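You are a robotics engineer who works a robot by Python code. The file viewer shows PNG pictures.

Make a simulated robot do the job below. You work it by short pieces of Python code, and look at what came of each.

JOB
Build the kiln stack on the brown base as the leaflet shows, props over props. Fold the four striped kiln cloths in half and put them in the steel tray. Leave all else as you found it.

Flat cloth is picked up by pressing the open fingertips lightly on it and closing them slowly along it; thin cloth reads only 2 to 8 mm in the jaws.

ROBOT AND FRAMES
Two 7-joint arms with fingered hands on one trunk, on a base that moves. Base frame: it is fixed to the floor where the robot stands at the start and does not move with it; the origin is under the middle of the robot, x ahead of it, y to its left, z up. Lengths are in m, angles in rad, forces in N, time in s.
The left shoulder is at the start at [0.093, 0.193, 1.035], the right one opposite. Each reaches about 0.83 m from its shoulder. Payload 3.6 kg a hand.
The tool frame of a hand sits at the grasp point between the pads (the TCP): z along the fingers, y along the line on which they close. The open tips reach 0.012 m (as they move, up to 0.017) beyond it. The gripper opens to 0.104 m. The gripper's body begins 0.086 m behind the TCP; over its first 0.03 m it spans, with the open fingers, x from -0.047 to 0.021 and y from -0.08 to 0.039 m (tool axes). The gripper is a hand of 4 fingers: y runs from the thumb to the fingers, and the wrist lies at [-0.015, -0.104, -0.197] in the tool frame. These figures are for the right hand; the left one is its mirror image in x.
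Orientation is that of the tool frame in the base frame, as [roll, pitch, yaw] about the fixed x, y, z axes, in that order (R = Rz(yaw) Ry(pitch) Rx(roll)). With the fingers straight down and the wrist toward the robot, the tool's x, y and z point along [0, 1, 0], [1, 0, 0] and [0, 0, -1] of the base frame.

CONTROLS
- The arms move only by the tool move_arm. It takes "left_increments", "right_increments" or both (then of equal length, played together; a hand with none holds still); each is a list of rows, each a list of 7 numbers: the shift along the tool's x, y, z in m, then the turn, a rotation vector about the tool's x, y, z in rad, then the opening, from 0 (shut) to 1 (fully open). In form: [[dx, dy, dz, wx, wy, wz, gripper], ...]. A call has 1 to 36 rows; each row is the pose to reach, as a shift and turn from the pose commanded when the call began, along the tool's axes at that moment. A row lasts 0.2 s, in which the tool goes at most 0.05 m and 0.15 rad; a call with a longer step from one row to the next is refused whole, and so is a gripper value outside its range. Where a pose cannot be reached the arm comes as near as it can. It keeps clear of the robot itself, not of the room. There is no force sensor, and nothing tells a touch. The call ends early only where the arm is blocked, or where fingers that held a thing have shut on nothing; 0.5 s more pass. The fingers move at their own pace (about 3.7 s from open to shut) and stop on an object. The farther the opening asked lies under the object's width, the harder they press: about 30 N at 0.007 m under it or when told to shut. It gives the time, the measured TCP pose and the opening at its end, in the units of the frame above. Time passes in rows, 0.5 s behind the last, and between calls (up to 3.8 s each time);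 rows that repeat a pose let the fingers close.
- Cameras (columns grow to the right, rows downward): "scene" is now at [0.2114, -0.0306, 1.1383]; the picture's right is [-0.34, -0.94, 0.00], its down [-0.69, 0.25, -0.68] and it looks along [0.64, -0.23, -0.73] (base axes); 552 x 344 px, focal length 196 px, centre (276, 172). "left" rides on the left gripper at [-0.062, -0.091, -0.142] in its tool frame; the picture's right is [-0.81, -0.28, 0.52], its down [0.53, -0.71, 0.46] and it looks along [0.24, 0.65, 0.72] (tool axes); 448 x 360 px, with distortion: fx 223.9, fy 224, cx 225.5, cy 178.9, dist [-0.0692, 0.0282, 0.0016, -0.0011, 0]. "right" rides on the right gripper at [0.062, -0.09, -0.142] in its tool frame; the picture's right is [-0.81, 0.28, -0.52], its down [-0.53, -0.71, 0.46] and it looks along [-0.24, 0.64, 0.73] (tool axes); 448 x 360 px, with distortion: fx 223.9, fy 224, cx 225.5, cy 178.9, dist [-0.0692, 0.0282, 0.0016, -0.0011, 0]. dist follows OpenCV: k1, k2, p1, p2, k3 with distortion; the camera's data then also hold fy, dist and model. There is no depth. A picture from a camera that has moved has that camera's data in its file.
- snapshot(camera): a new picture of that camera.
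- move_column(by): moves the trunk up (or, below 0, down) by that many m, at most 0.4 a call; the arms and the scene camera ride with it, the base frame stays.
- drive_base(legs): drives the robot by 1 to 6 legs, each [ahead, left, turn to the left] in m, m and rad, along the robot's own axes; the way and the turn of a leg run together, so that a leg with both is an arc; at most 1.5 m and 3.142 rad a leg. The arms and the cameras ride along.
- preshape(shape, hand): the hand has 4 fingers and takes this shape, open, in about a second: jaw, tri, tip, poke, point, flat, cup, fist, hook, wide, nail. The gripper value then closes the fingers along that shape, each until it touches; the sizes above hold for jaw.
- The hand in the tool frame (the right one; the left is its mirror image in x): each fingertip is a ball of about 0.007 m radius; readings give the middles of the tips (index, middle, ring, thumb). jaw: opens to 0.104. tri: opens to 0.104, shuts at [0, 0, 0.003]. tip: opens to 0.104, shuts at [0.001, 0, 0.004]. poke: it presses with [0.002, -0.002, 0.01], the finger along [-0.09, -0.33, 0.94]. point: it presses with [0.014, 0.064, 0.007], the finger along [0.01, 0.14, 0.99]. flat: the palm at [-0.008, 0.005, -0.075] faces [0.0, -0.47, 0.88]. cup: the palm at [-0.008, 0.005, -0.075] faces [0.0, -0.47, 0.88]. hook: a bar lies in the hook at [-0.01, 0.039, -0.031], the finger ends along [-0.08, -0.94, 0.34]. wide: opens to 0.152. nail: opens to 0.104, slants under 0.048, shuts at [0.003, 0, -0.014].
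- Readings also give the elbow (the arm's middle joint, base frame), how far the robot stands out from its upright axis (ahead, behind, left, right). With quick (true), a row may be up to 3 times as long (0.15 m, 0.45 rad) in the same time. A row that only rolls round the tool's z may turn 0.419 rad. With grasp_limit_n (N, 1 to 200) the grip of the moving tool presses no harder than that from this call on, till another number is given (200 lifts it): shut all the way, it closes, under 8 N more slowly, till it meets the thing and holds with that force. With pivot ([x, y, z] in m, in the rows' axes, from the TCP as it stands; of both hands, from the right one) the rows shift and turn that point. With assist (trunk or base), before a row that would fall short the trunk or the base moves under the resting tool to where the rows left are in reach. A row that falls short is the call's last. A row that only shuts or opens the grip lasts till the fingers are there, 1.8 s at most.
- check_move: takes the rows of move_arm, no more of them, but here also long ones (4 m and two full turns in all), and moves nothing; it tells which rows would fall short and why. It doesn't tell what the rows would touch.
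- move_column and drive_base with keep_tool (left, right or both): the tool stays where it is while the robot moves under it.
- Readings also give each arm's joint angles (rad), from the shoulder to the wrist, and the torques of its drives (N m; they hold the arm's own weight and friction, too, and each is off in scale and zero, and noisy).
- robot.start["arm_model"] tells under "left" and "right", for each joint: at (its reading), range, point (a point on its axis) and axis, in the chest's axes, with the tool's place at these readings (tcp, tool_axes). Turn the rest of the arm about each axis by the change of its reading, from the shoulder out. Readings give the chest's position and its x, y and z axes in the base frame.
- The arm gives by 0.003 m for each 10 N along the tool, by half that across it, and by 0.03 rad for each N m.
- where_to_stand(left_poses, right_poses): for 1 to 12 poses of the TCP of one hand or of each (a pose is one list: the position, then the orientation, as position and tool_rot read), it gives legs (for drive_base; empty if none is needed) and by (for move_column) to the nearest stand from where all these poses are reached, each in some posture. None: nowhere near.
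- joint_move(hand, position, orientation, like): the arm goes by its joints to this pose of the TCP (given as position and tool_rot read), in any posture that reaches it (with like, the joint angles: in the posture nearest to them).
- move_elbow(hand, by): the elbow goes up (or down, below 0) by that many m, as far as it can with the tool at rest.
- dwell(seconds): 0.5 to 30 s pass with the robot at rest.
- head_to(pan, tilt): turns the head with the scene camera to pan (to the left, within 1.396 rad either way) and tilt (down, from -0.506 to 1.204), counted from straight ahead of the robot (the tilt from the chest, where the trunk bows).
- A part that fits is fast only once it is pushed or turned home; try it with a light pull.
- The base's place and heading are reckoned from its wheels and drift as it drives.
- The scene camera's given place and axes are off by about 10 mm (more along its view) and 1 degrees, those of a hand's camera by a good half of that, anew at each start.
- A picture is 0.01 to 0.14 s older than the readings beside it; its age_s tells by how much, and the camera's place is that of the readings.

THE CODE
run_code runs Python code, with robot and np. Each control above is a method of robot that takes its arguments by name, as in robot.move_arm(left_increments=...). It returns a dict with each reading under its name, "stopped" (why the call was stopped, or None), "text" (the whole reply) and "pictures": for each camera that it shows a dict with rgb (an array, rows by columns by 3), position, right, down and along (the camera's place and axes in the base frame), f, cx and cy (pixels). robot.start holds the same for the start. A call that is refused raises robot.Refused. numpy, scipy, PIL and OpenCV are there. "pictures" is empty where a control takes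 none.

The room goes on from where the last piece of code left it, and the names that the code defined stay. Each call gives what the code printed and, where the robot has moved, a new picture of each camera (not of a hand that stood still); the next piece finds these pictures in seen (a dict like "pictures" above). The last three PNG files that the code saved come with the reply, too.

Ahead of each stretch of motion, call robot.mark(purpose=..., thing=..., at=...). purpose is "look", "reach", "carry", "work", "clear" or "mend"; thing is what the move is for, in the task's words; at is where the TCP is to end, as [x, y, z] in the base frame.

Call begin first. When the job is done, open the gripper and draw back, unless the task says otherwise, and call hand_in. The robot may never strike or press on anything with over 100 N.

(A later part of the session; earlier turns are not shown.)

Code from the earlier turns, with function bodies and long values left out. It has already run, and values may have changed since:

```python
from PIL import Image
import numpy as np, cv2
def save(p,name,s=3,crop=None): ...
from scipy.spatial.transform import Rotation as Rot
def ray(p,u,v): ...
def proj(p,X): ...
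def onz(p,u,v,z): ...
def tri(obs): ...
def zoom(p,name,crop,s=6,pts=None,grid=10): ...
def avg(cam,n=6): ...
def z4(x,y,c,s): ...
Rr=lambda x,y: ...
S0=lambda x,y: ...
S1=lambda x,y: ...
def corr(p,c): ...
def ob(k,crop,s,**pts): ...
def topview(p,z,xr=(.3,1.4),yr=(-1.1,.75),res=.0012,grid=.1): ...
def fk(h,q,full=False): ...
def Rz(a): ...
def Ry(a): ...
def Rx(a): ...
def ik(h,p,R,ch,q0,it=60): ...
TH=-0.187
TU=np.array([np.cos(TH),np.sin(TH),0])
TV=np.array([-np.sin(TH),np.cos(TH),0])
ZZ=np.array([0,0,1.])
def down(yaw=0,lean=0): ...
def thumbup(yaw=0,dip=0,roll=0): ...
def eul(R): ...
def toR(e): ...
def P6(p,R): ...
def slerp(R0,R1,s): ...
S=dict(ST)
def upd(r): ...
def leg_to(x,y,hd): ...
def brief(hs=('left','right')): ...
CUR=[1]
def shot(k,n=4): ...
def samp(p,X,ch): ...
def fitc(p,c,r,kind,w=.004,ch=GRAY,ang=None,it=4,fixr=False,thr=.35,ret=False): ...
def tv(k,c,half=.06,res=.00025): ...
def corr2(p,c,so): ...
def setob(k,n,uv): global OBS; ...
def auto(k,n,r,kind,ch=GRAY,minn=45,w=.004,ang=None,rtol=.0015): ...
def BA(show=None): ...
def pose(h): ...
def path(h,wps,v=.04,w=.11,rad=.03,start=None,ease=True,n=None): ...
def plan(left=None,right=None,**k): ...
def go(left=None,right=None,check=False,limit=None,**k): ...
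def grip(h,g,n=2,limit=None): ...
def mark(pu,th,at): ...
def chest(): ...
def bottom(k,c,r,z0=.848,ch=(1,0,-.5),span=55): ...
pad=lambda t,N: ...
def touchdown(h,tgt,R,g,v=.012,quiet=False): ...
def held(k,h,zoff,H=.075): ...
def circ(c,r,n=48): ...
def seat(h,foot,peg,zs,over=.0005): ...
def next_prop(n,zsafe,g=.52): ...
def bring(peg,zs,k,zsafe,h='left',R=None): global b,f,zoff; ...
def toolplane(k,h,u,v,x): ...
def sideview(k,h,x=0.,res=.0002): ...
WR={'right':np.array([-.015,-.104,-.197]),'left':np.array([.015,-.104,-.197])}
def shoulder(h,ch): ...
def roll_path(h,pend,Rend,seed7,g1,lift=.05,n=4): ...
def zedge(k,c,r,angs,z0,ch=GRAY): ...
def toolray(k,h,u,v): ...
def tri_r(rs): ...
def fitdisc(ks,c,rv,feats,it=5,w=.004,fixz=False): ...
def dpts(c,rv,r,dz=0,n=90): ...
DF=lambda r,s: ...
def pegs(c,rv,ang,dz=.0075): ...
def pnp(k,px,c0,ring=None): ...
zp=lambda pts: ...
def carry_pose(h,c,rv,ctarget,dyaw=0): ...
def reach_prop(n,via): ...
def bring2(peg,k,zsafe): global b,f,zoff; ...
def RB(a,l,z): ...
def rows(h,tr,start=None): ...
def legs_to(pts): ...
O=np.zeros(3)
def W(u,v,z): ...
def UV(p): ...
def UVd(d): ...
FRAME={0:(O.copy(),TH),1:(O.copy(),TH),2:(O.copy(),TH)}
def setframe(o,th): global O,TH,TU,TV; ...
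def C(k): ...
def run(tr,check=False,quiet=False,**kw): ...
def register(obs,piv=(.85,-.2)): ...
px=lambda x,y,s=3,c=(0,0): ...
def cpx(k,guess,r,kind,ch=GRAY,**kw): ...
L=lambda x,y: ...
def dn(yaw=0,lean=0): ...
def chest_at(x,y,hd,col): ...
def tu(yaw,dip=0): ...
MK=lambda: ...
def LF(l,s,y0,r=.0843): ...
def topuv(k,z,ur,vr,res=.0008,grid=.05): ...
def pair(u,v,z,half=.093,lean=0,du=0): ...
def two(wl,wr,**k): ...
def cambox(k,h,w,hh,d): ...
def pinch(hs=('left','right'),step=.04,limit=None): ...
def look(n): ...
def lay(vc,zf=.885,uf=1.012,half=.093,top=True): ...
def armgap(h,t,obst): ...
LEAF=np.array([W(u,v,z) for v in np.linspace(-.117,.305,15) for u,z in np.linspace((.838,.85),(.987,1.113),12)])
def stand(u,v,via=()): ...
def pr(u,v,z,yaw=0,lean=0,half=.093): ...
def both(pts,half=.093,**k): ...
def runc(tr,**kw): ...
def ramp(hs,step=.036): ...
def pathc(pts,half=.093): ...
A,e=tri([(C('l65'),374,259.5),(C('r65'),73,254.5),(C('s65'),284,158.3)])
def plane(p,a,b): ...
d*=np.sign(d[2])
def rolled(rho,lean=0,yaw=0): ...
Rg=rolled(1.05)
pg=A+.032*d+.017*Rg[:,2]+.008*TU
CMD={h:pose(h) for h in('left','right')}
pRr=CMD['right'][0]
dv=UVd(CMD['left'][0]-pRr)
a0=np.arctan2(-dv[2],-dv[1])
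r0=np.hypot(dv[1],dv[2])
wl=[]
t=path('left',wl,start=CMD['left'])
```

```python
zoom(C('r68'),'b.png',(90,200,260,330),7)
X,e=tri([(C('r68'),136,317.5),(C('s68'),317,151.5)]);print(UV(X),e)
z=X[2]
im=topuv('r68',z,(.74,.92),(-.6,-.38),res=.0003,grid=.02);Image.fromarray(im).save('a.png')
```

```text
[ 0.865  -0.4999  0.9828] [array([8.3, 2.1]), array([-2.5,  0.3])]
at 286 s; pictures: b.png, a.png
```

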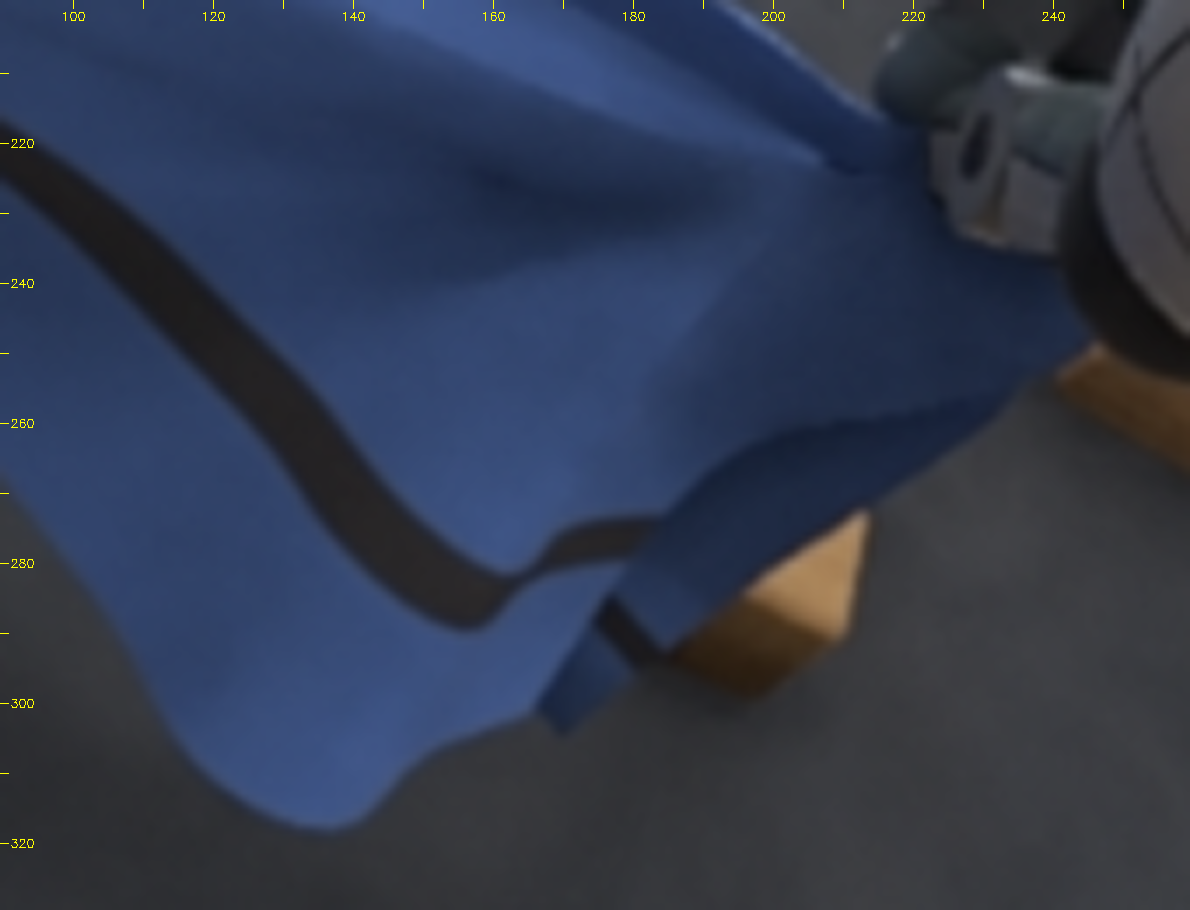

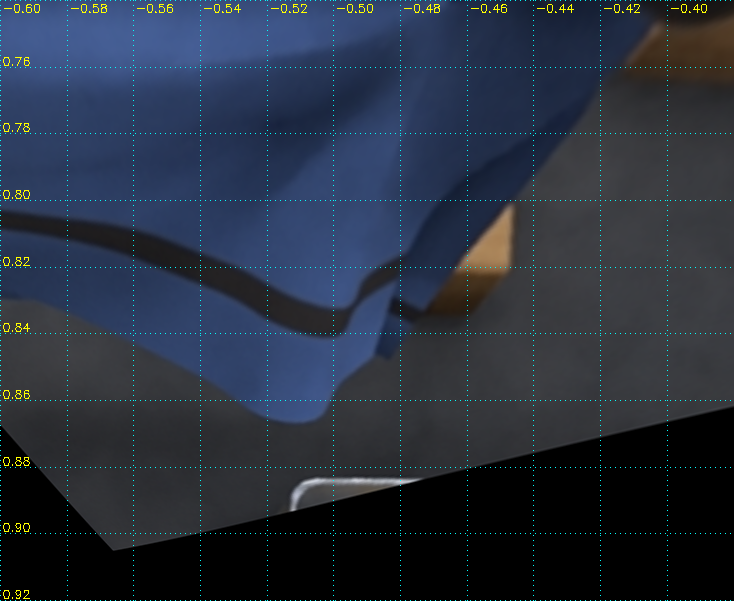

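```python
def laypts(vc,zf=.888,uf=1.014,z0=.98):
    return [(.815,vc-.02,1.055,0,.3,0,.03),(.818,vc,z0,0,.35,0,.02),(.90,vc,.96,0,.35,0,.02),(.975,vc,.922,0,.3,0,.018),(uf,vc,zf,0,.2,0,.014)]
tr=pathc(laypts(-.338),half=.0895);print(len(tr['left']))
if run(tr,check=True):
    mark('carry','blue kiln cloth',tr['right'][-1][0])
    runc(tr)
    look(69)
    ims=[topuv(k,.863,(.84,1.1),(-.52,-.13),res=.0006) for k in('s69','l69','r69')]
    Image.fromarray(np.hstack(ims)).save('b.png')
```

```text
26
every row is in reach
t 291.3 None
left [ 1.0142 -0.4271  0.8887] err mm [0.2 0.4 0.7] w 0.0015 [[-0.0059, 0.0096, 0.0044], [0.0135, 0.0089, 0.003], [0.028, 0.0033, -0.0004], [0.0021, 0.0019, -0.001]]
right [ 1.0139 -0.249   0.8877] err mm [-0.1 -0.5 -0.3] w 0.0022 [[0.0052, 0.0088, 0.0038], [-0.0108, 0.0088, 0.0044], [-0.0264, 0.0045, -0.0009], [-0.0012, 0.004, -0.0004]]
at 291 s; pictures: scene, right, left, c.png, b.png
```

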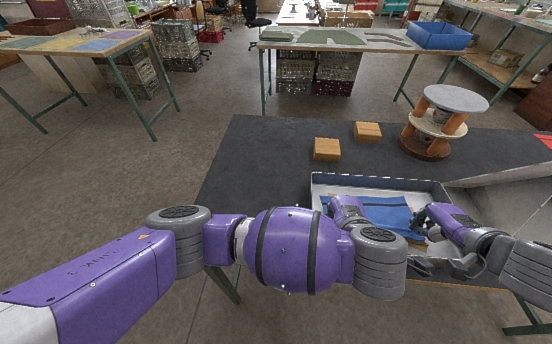

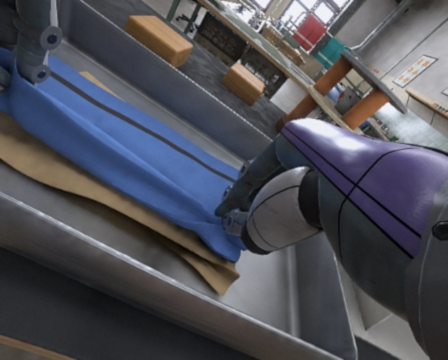

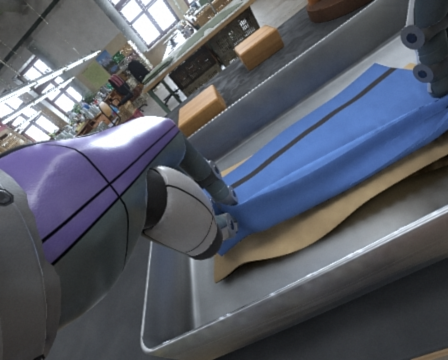

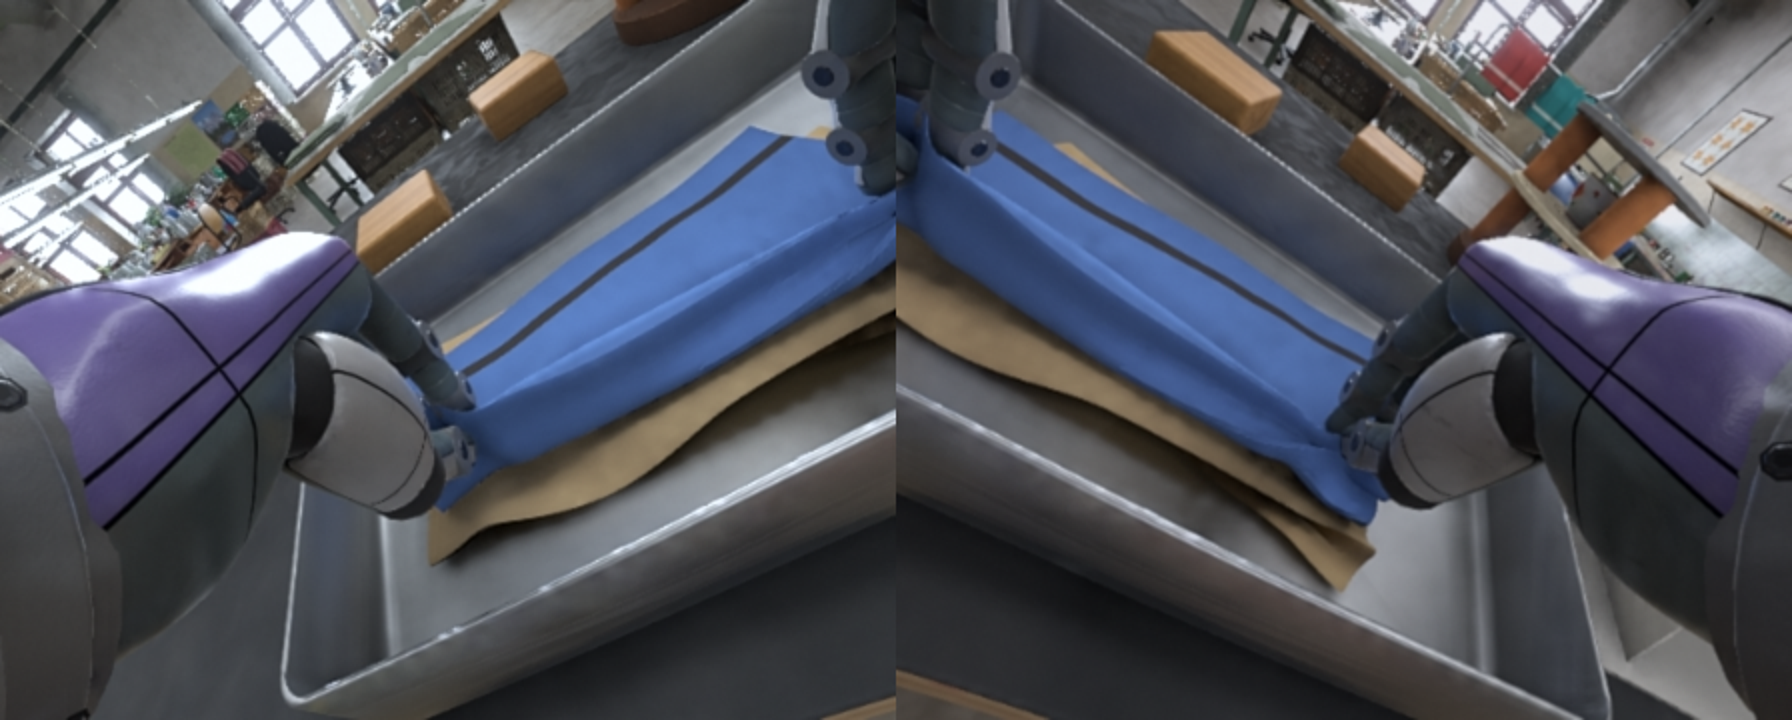

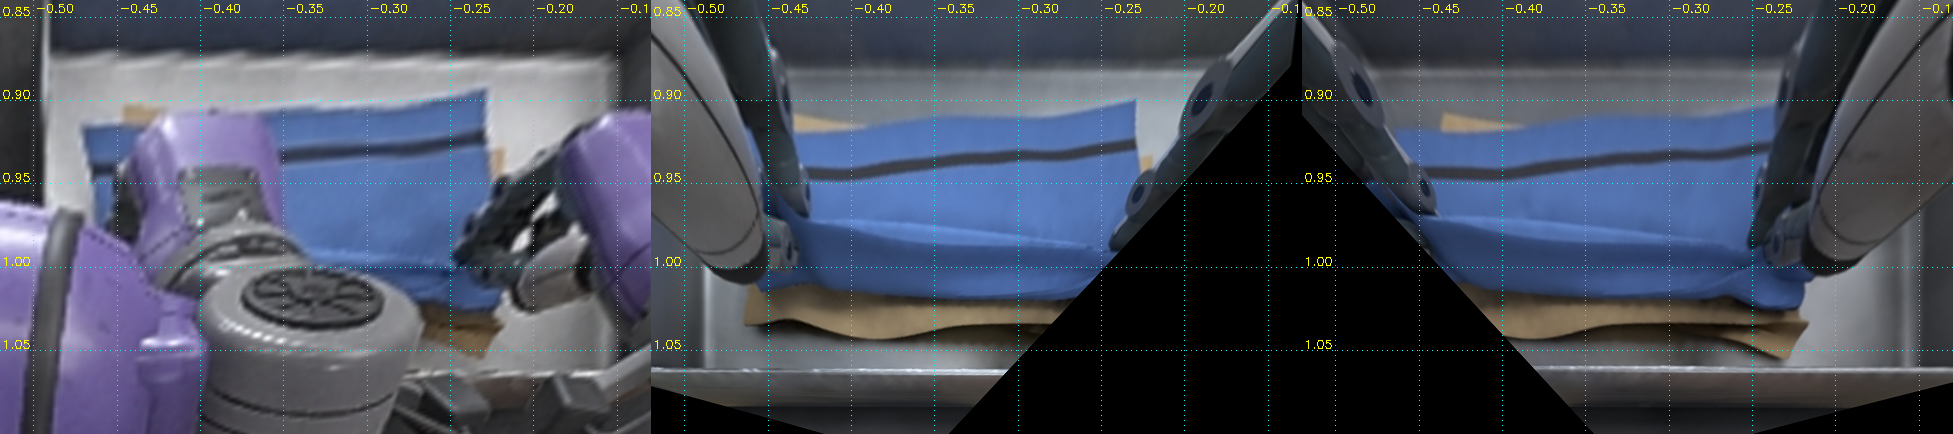

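```python
(a,R),(b,_)=pr(1.008,-.338,.955,0,.2,.093)
mark('clear','blue kiln cloth',b)
grip(['left','right'],.34,n=1)
runc(pathc([(1.012,-.338,.92,0,.2,.42,.02),(1.008,-.338,.955,0,.2,.45,.025)],half=.093))
look(70)
ims=[topuv(k,.864,(.84,1.1),(-.52,-.13),res=.0006) for k in('s70','l70','r70')]
Image.fromarray(np.hstack(ims)).save('b.png')
```

```text
left w 0.0344 tips [[-0.0057, 0.0247, 0.0041], [0.0112, 0.025, 0.004], [0.0285, 0.0253, -0.0007], [0.0002, -0.0261, 0.0033]] None
right w 0.0363 tips [[0.0054, 0.025, 0.004], [-0.0112, 0.0246, 0.0041], [-0.0282, 0.0242, -0.0001], [-0.0002, -0.026, 0.0033]] None
t 293.9 None
left [ 1.0079 -0.4308  0.9558] err mm [-0.1  0.2  0.8] w 0.0451 [[-0.0055, 0.0296, 0.0039], [0.0115, 0.0299, 0.0038], [0.027, 0.0299, -0.0001], [0.0002, -0.0313, 0.003]]
right [ 1.0082 -0.2454  0.9553] err mm [ 0.2 -0.4  0.3] w 0.0459 [[0.0061, 0.0304, 0.0041], [-0.011, 0.0305, 0.0033], [-0.0279, 0.0312, -0.0003], [-0.0004, -0.0309, 0.003]]
at 294 s; pictures: scene, right, left, c.png, b.png
```

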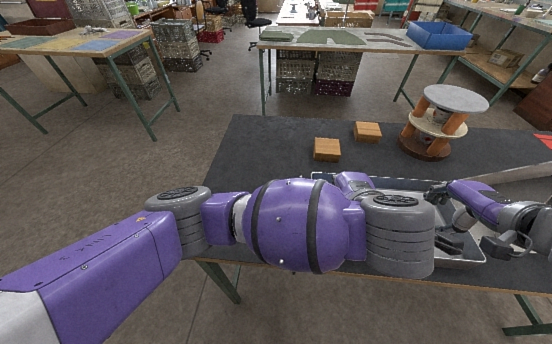

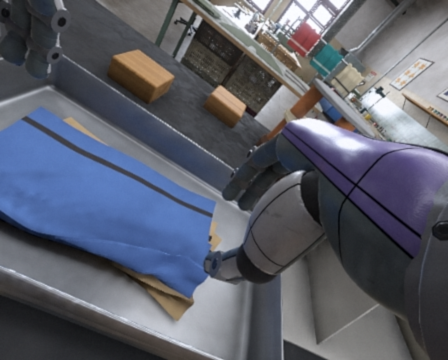

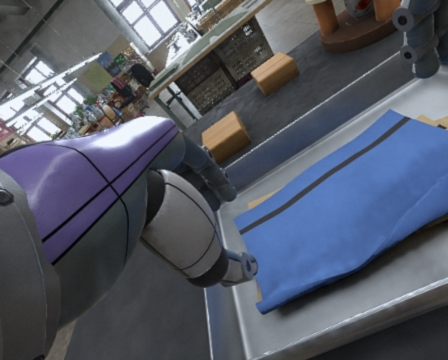

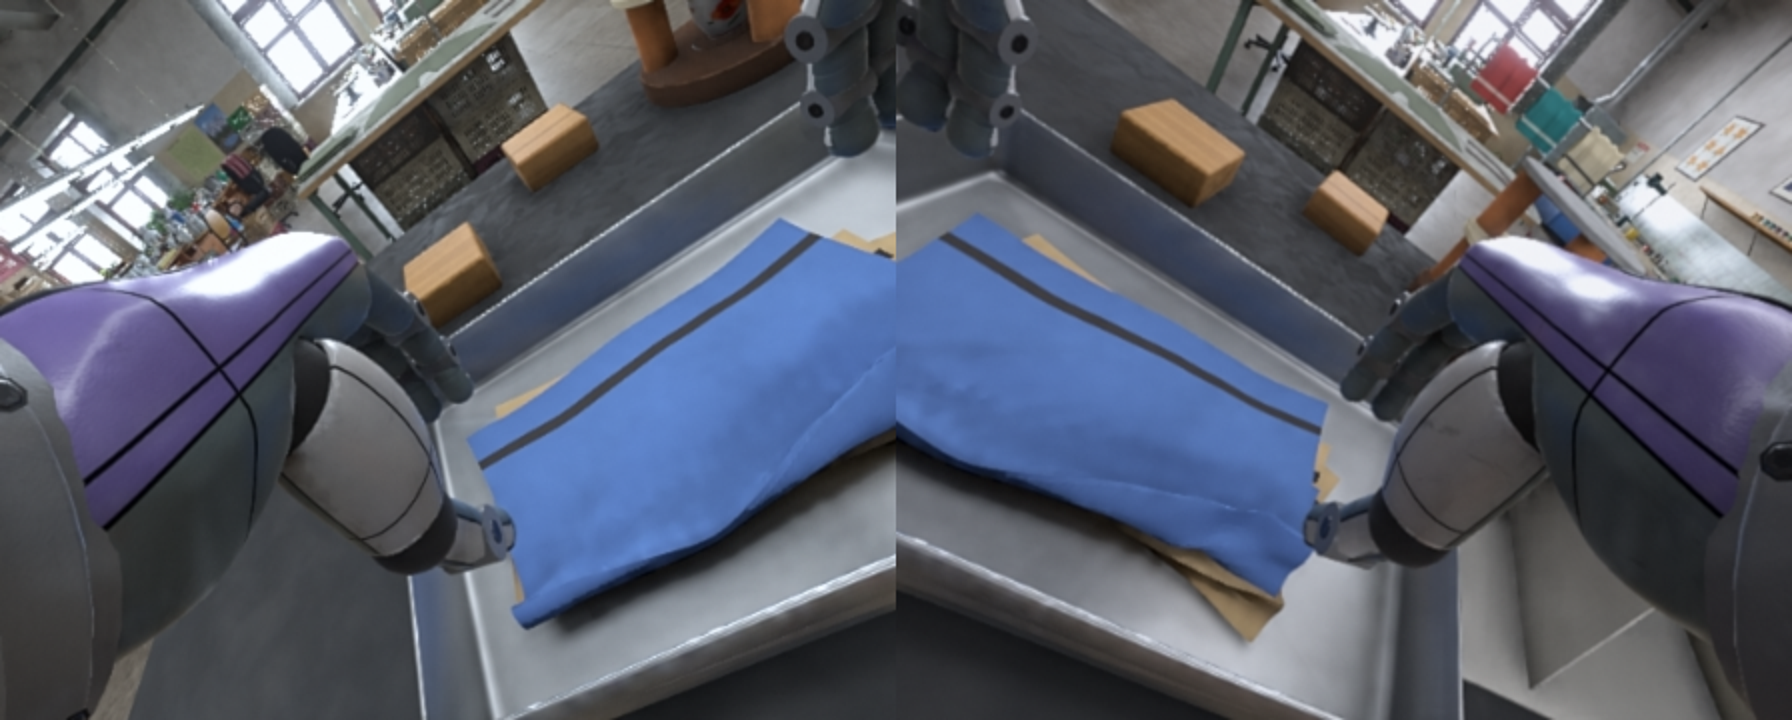

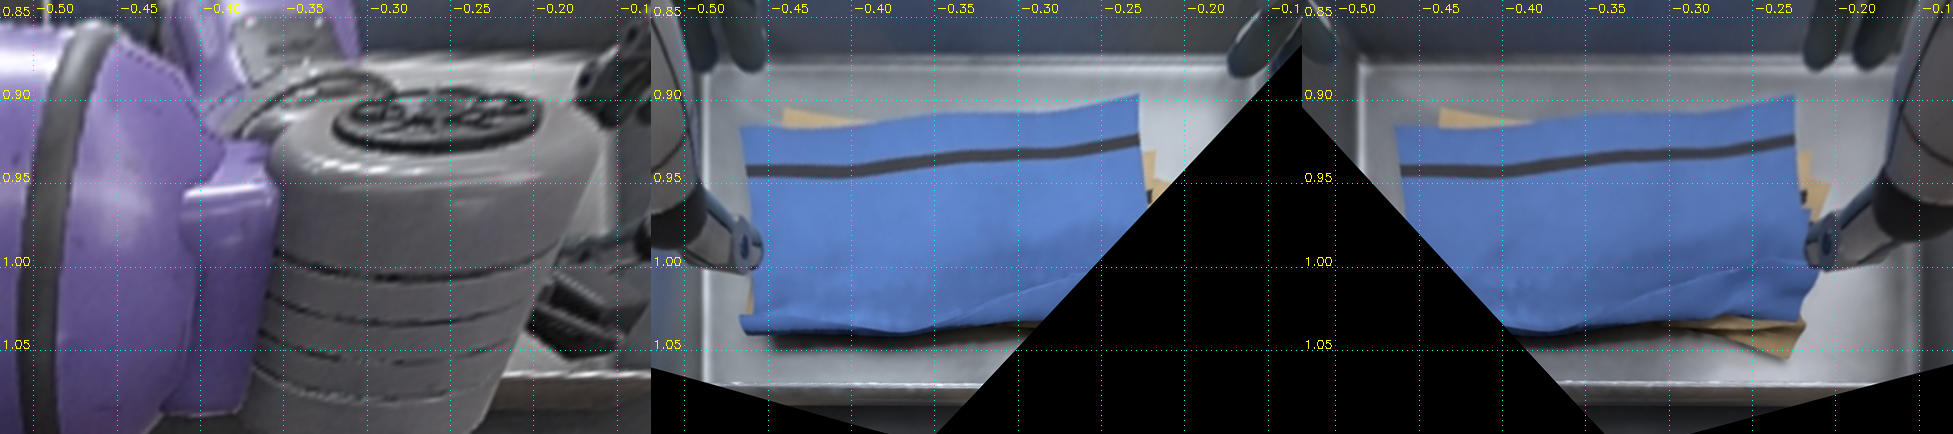

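```python
zoom(C('r70'),'a.png',(100,180,250,330),7)
zoom(C('l70'),'b.png',(220,190,400,330),6)
zoom(C('r69'),'c.png',(150,180,270,300),8);
```

```text
at 294 s; pictures: a.png, b.png, c.png
```

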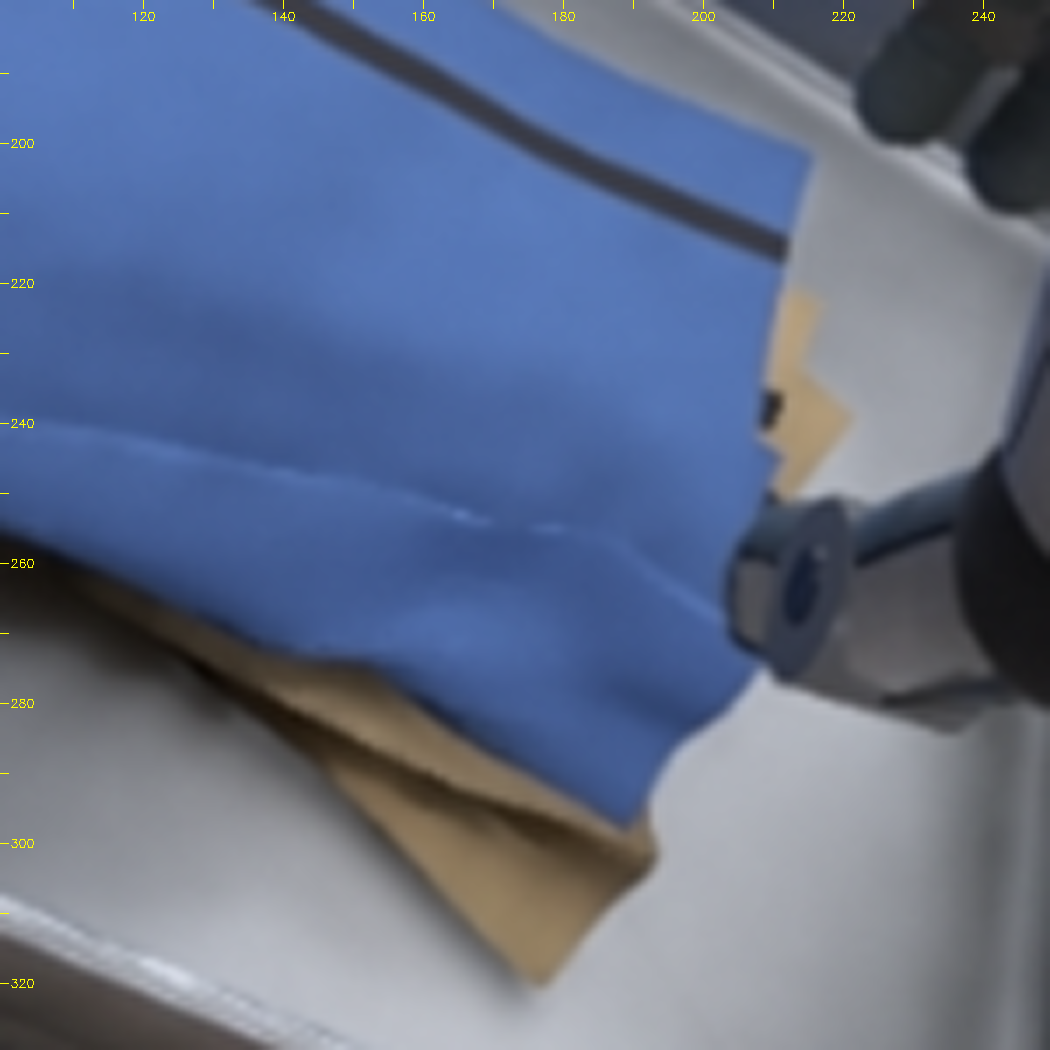

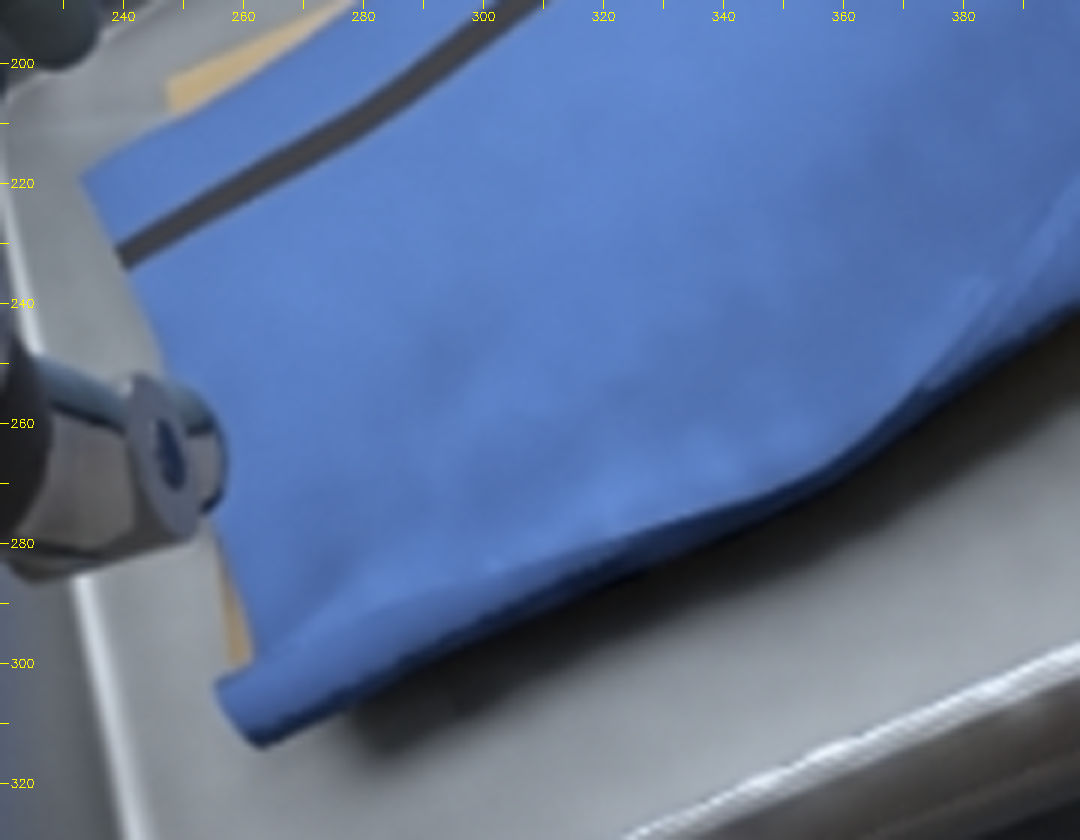

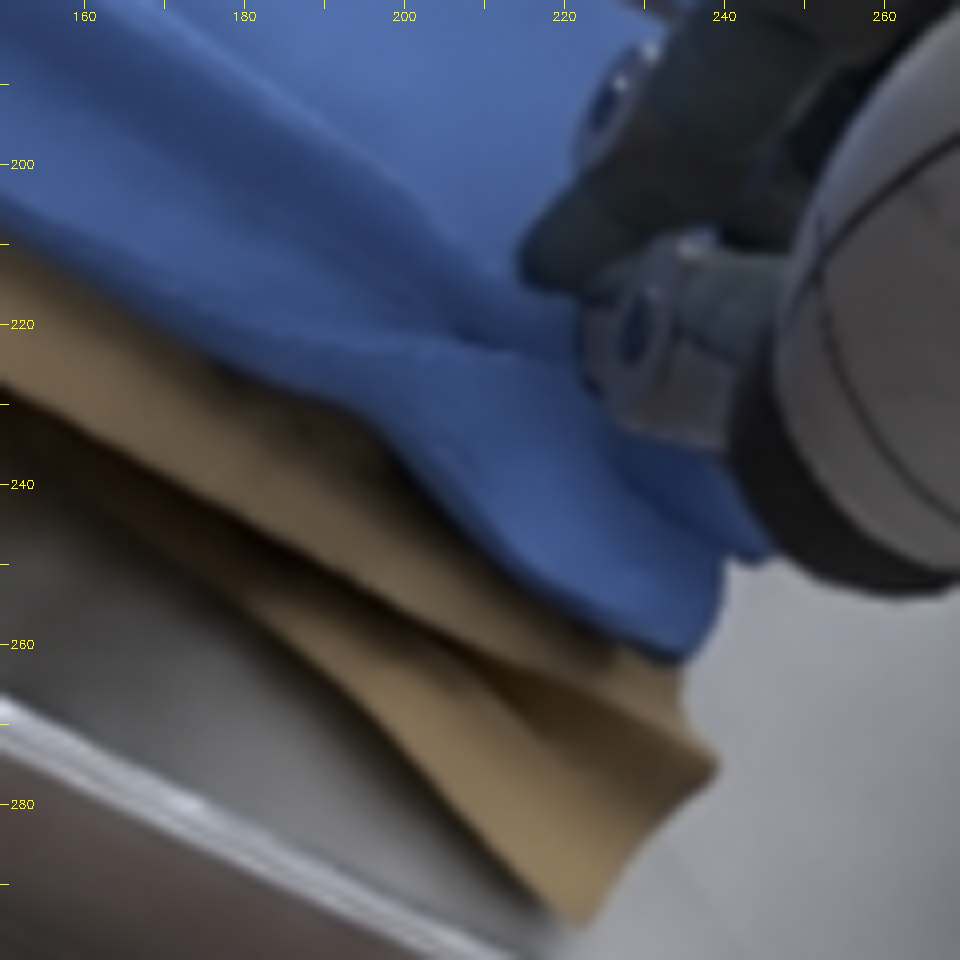

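```python
def stand(u,v,via=(),**kw):
    r=upd(robot.drive_base(legs=legs_to([(a,b,np.pi) for a,b in via]+[(u,v,np.pi)]),**kw))
    CUR[0]=max(FRAME)+1;FRAME[CUR[0]]=(O.copy(),TH)
    for h in('left','right'): CMD[h]=pose(h)
    x,y,h=S['robot x, y, heading'];print('base UV',UV([x,y,0]).round(3),'hd',round((h-TH)%(2*np.pi)-np.pi,4),r['stopped'])
cp,cR=chest();x,y,_=S['robot x, y, heading'];sh=W(1.51,-.45,0)-np.array([x,y,0])
for u,z,le in[(1.03,.875,-.2),(1.02,1.03,0),(1.115,.985,0),(1.05,.93,-.1),(.925,.89,-.2)]:
    o=[]
    for h,(p,R) in zip(('left','right'),pr(u,-.338,z,0,le)):
        q,e,el=ik(h,p,R,(cp+sh,cR),S[h+'_joint angles'],150);w=p+R@WR[h];seg=np.vstack([np.linspace(p,w,8),np.linspace(w,el,8)])
        o.append((round(e,4),q.round(2).tolist(),np.linalg.norm(seg[:,None]-LEAF[None],axis=2).min().round(3)))
    print(u,z,le,o)
mark('mend','blue kiln cloth',pose('right')[0])
stand(1.51,-.45,keep_tool='both');brief()
look(71)
zoom(C('s71'),'a.png',(250,130,450,260),6);
```

```text
1.03 0.875 -0.2 [(np.float64(0.0), [1.48, 0.34, -1.42, 1.72, 0.68, -1.51, 1.34], np.float64(0.345)), (np.float64(0.0), [0.97, 0.81, -0.74, 1.94, 0.67, -1.45, 0.77], np.float64(0.157))]
1.02 1.03 0 [(np.float64(0.0), [2.0, 0.39, -1.61, 1.95, 0.95, -1.53, 1.59], np.float64(0.322)), (np.float64(0.0), [1.53, 1.05, -1.06, 2.17, 0.91, -1.46, 1.02], np.float64(0.141))]
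1.115 0.985 0 [(np.float64(0.0), [2.02, 0.35, -1.79, 2.26, 0.88, -1.62, 1.96], np.float64(0.359)), (np.float64(0.0094), [1.23, 1.23, -0.98, 2.49, 0.75, -1.45, 1.21], np.float64(0.213))]
1.05 0.93 -0.1 [(np.float64(0.0), [1.7, 0.39, -1.59, 1.94, 0.76, -1.55, 1.57], np.float64(0.346)), (np.float64(0.0), [1.06, 0.97, -0.82, 2.16, 0.71, -1.46, 0.94], np.float64(0.174))]
0.925 0.89 -0.2 [(np.float64(0.0001), [1.46, 0.15, -1.15, 1.24, 0.63, -1.42, 0.95], np.float64(0.319)), (np.float64(0.0001), [1.19, 0.58, -0.72, 1.47, 0.67, -1.42, 0.53], np.float64(0.103))]
base UV [ 1.509 -0.453  0.   ] hd -0.0063 None
t 297.0 stopped None base [1.4037, -0.7295, 2.945] chest [1.3694, -0.7197, 1.2353]
left UV [ 1.0067 -0.4311  0.9564] rot [2.939, 0.0, -1.765] w 0.0451 q [1.358, 0.353, -1.264, 1.988, 0.222, -1.681, 1.299] elbow [ 1.2  -0.72  1.06]
right UV [ 1.007  -0.2451  0.9554] rot [2.943, -0.002, -1.764] w 0.0462 q [0.864, 0.888, -0.614, 2.204, 0.401, -1.344, 0.885] elbow [ 1.34 -0.03  1.05]
at 297 s; pictures: scene, c.png, a.png
```

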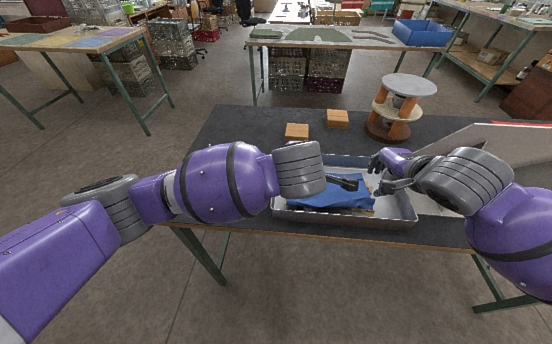

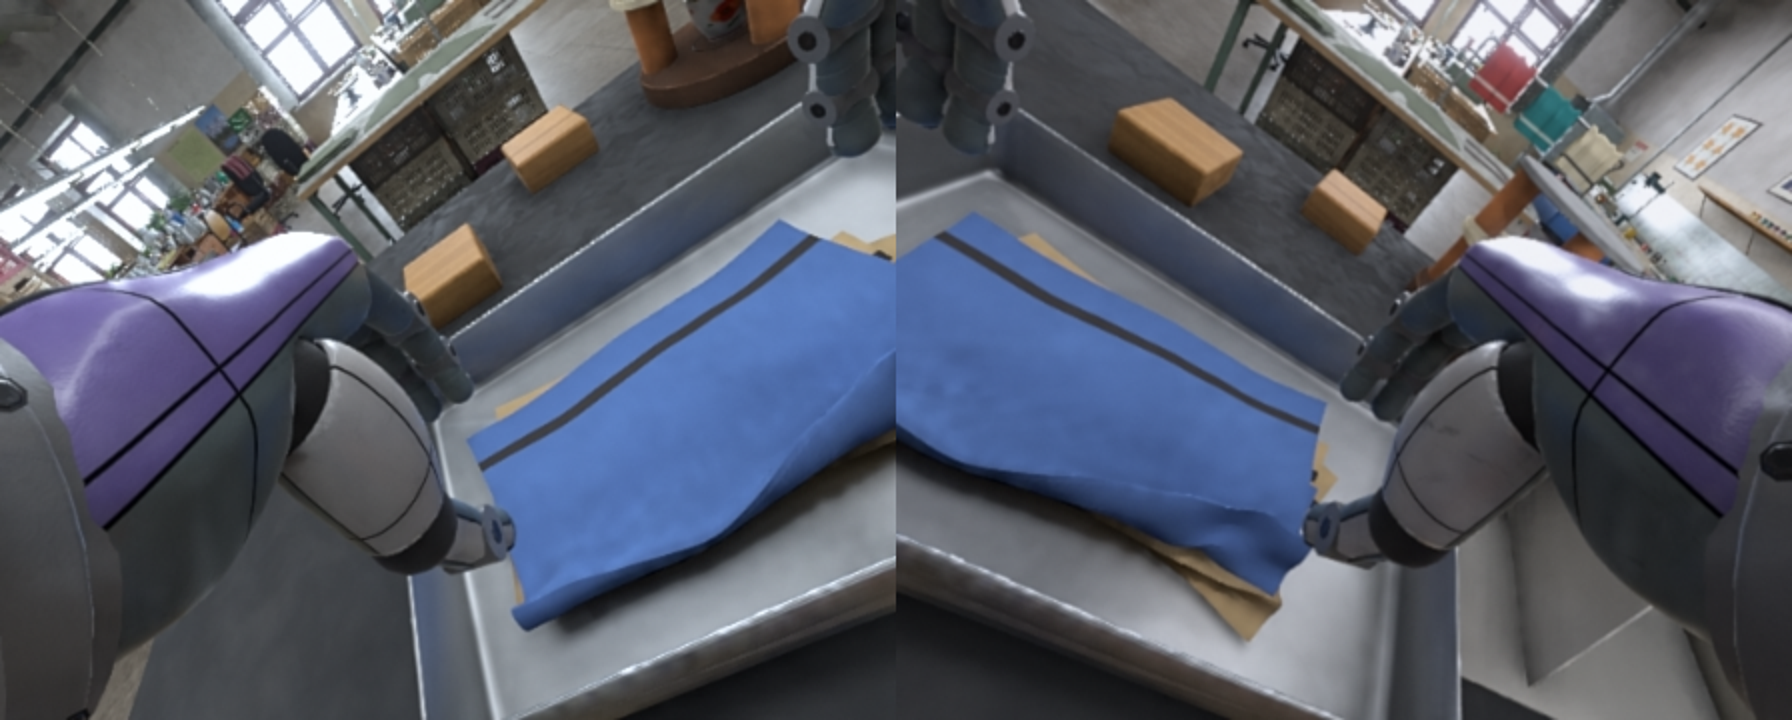

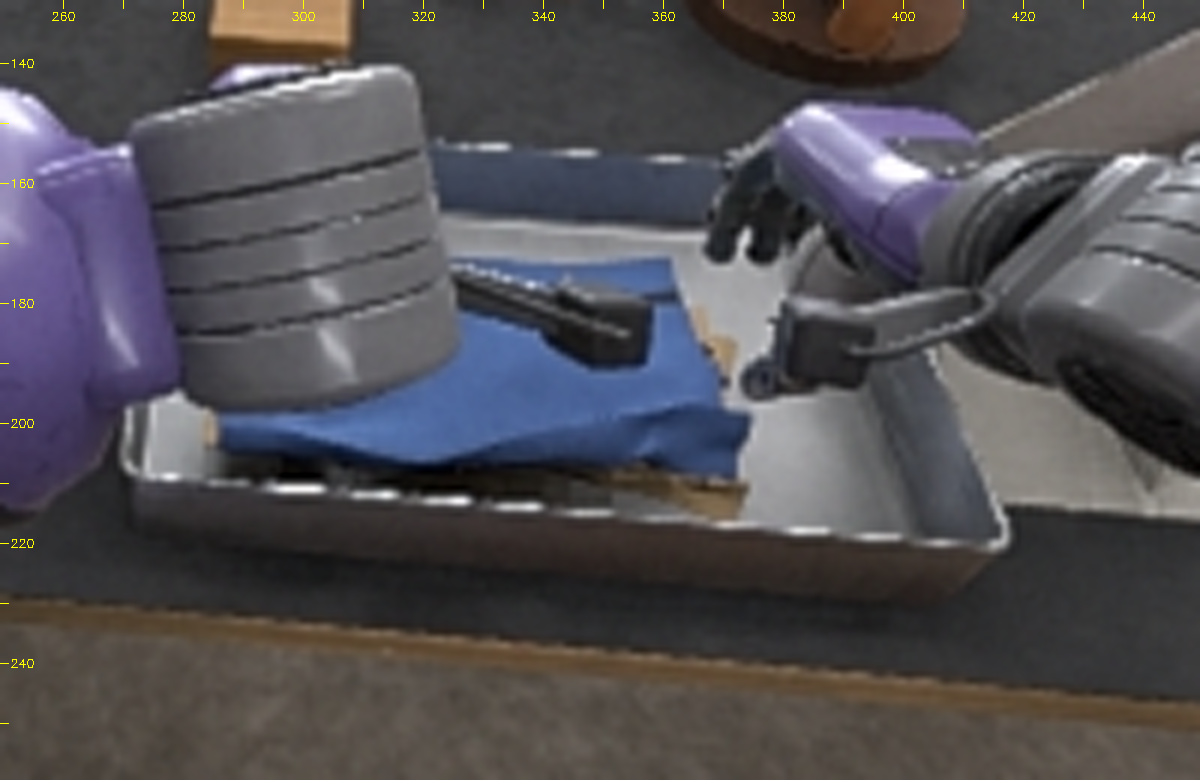

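```python
zoom(C('s71'),'a.png',(275,180,385,225),14,grid=5)
zoom(C('r71'),'b.png',(60,220,230,330),8)
zoom(C('l71'),'c.png',(240,220,410,330),8);
```

```text
at 297 s; pictures: a.png, b.png, c.png
```

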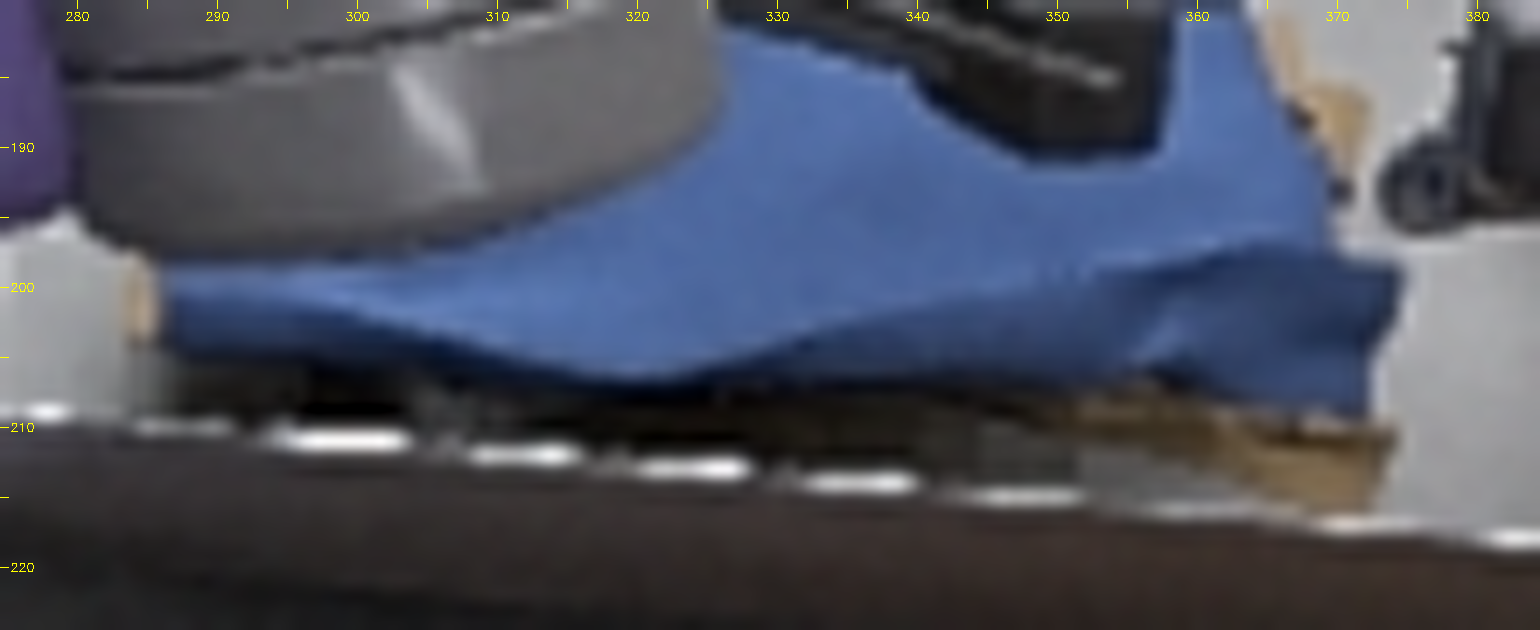

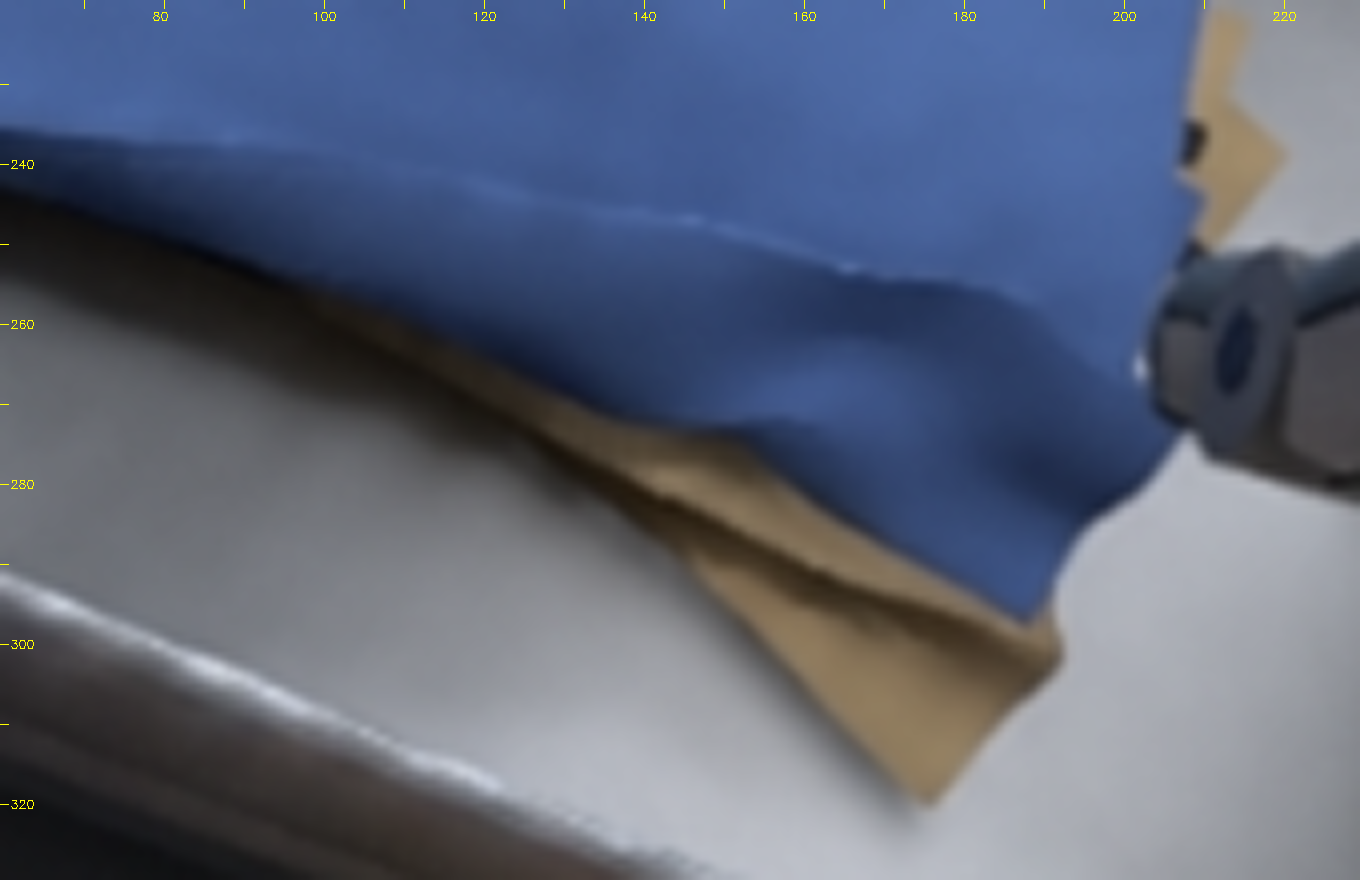

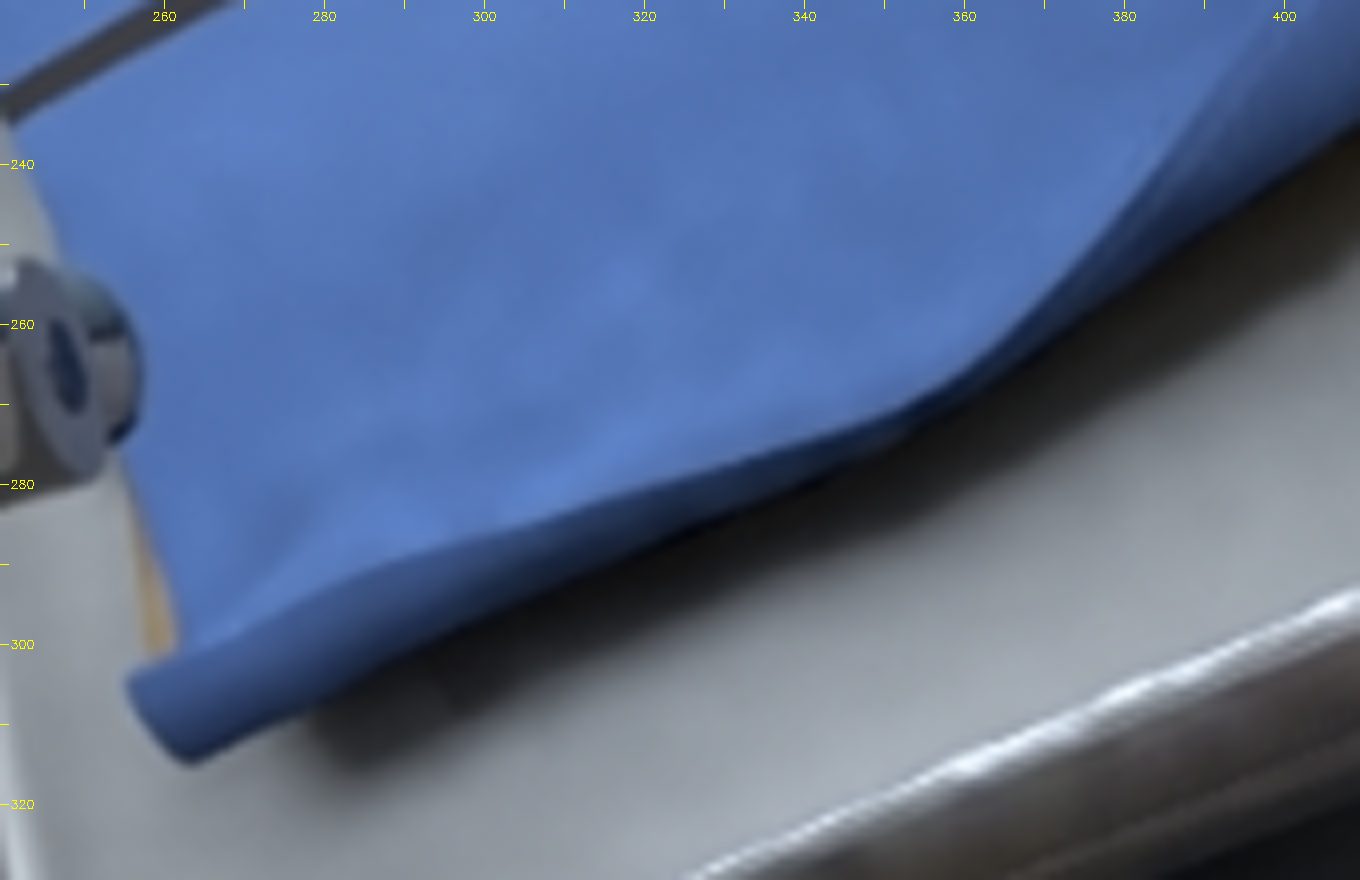

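```python
def curve3(kh,pts,ks,poly):
    poly=np.array(poly,float);out=[]
    for x,y in pts:
        zs=np.arange(.84,.92,.0005);X=np.array([onz(C(kh),x,y,z) for z in zs]);uv=proj(C(ks),X)
        e=uv[:,1]-np.interp(uv[:,0],poly[:,0],poly[:,1]);i=np.argmin(np.abs(e));out.append(X[i]);print((x,y),UV(X[i]).round(4),uv[i].round(1))
    return out
crest=[(286,200),(290,200.7),(297,201),(302,202.5),(310,205),(320,206.8),(327,205),(335,202),(345,199.8),(355,198.6),(364,196.8),(369,197.6),(374.5,198.5)]
low=[(286,204),(290,204.8),(300,205.5),(310,207),(320,208),(335,207.3),(345,207),(353,207.3),(358,206),(363,208.3),(372,209.3)]
print('crest R');curve3('r71',[(80,237.5),(120,243),(145,247),(165,253),(183,255.5),(197,265)],'s71',crest)
print('low R');curve3('r71',[(100,256),(125,267),(150,274),(170,287),(188,297)],'s71',low)
print('crest L');curve3('l71',[(256,305),(270,298),(290,289),(320,279.5),(350,271),(370,256)],'s71',crest)
print('low L');curve3('l71',[(263,315),(280,307),(300,297),(330,283.5)],'s71',low)
for nm,o in {'tan low':[(C('r71'),175.5,320.3),(C('r69'),222,295.5)],'tan up':[(C('r71'),192.5,301.5),(C('r69'),239,275)],'blue top R':[(C('r71'),214.5,200.5),(C('s71'),360.7,172.3)],'blue bot R':[(C('r71'),210,244.5),(C('s71'),369.5,193.5)]}.items():
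    X,e=tri(o);print(nm,UV(X),e)
```

```text
crest R
(80, 237.5) [ 1.0485 -0.3306  0.915 ] [338.3 201.3]
(120, 243) [ 1.0323 -0.3065  0.9015] [345.7 199.7]
(145, 247) [ 1.0145 -0.2854  0.881 ] [350.6 199.1]
(165, 253) [ 1.0192 -0.2693  0.896 ] [358.7 197.9]
(183, 255.5) [ 1.0088 -0.2507  0.8885] [364.  196.8]
(197, 265) [ 1.0121 -0.2351  0.8905] [370.5 197.8]
low R
(100, 256) [ 1.0313 -0.3147  0.8625] [338.8 207.2]
(125, 267) [ 1.0336 -0.2916  0.87  ] [348.2 207.1]
(150, 274) [ 1.031  -0.2694  0.873 ] [356.7 206.3]
(170, 287) [ 1.0299 -0.245   0.864 ] [364.8 208.5]
(188, 297) [ 1.0327 -0.2258  0.8675] [372.7 209.3]
crest L
(256, 305) [ 1.0384 -0.4574  0.887 ] [287.3 200.2]
(270, 298) [ 1.0369 -0.4441  0.884 ] [292.2 200.8]
(290, 289) [ 1.0365 -0.425   0.882 ] [299.3 201.7]
(320, 279.5) [ 1.0359 -0.3997  0.871 ] [308.2 204.4]
(350, 271) [ 1.0413 -0.3745  0.8735] [317.8 206.4]
(370, 256) [ 1.04   -0.3552  0.879 ] [325.3 205.4]
low L
(263, 315) [ 1.0445 -0.4577  0.877 ] [286.9 204.2]
(280, 307) [ 1.0429 -0.4417  0.873 ] [292.8 205. ]
(300, 297) [ 1.0421 -0.4219  0.872 ] [300.1 205.5]
(330, 283.5) [ 1.0407 -0.3943  0.8665] [310. 207.]
tan low [ 1.0536 -0.228   0.8604] [array([0.2, 0.7]), array([-0.4, -0.8])]
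tan up [ 1.0342 -0.2185  0.865 ] [array([0.3, 0.7]), array([-0.4, -0.8])]
blue top R [ 0.8759 -0.2196  0.8452] [array([-0.4,  0.2]), array([ 0.1, -0.2])]
blue bot R [ 0.9198 -0.1859  0.7965] [array([-0.4,  2.8]), array([-0.5, -1.2])]
at 297 s; pictures: none, as the robot has not moved
```

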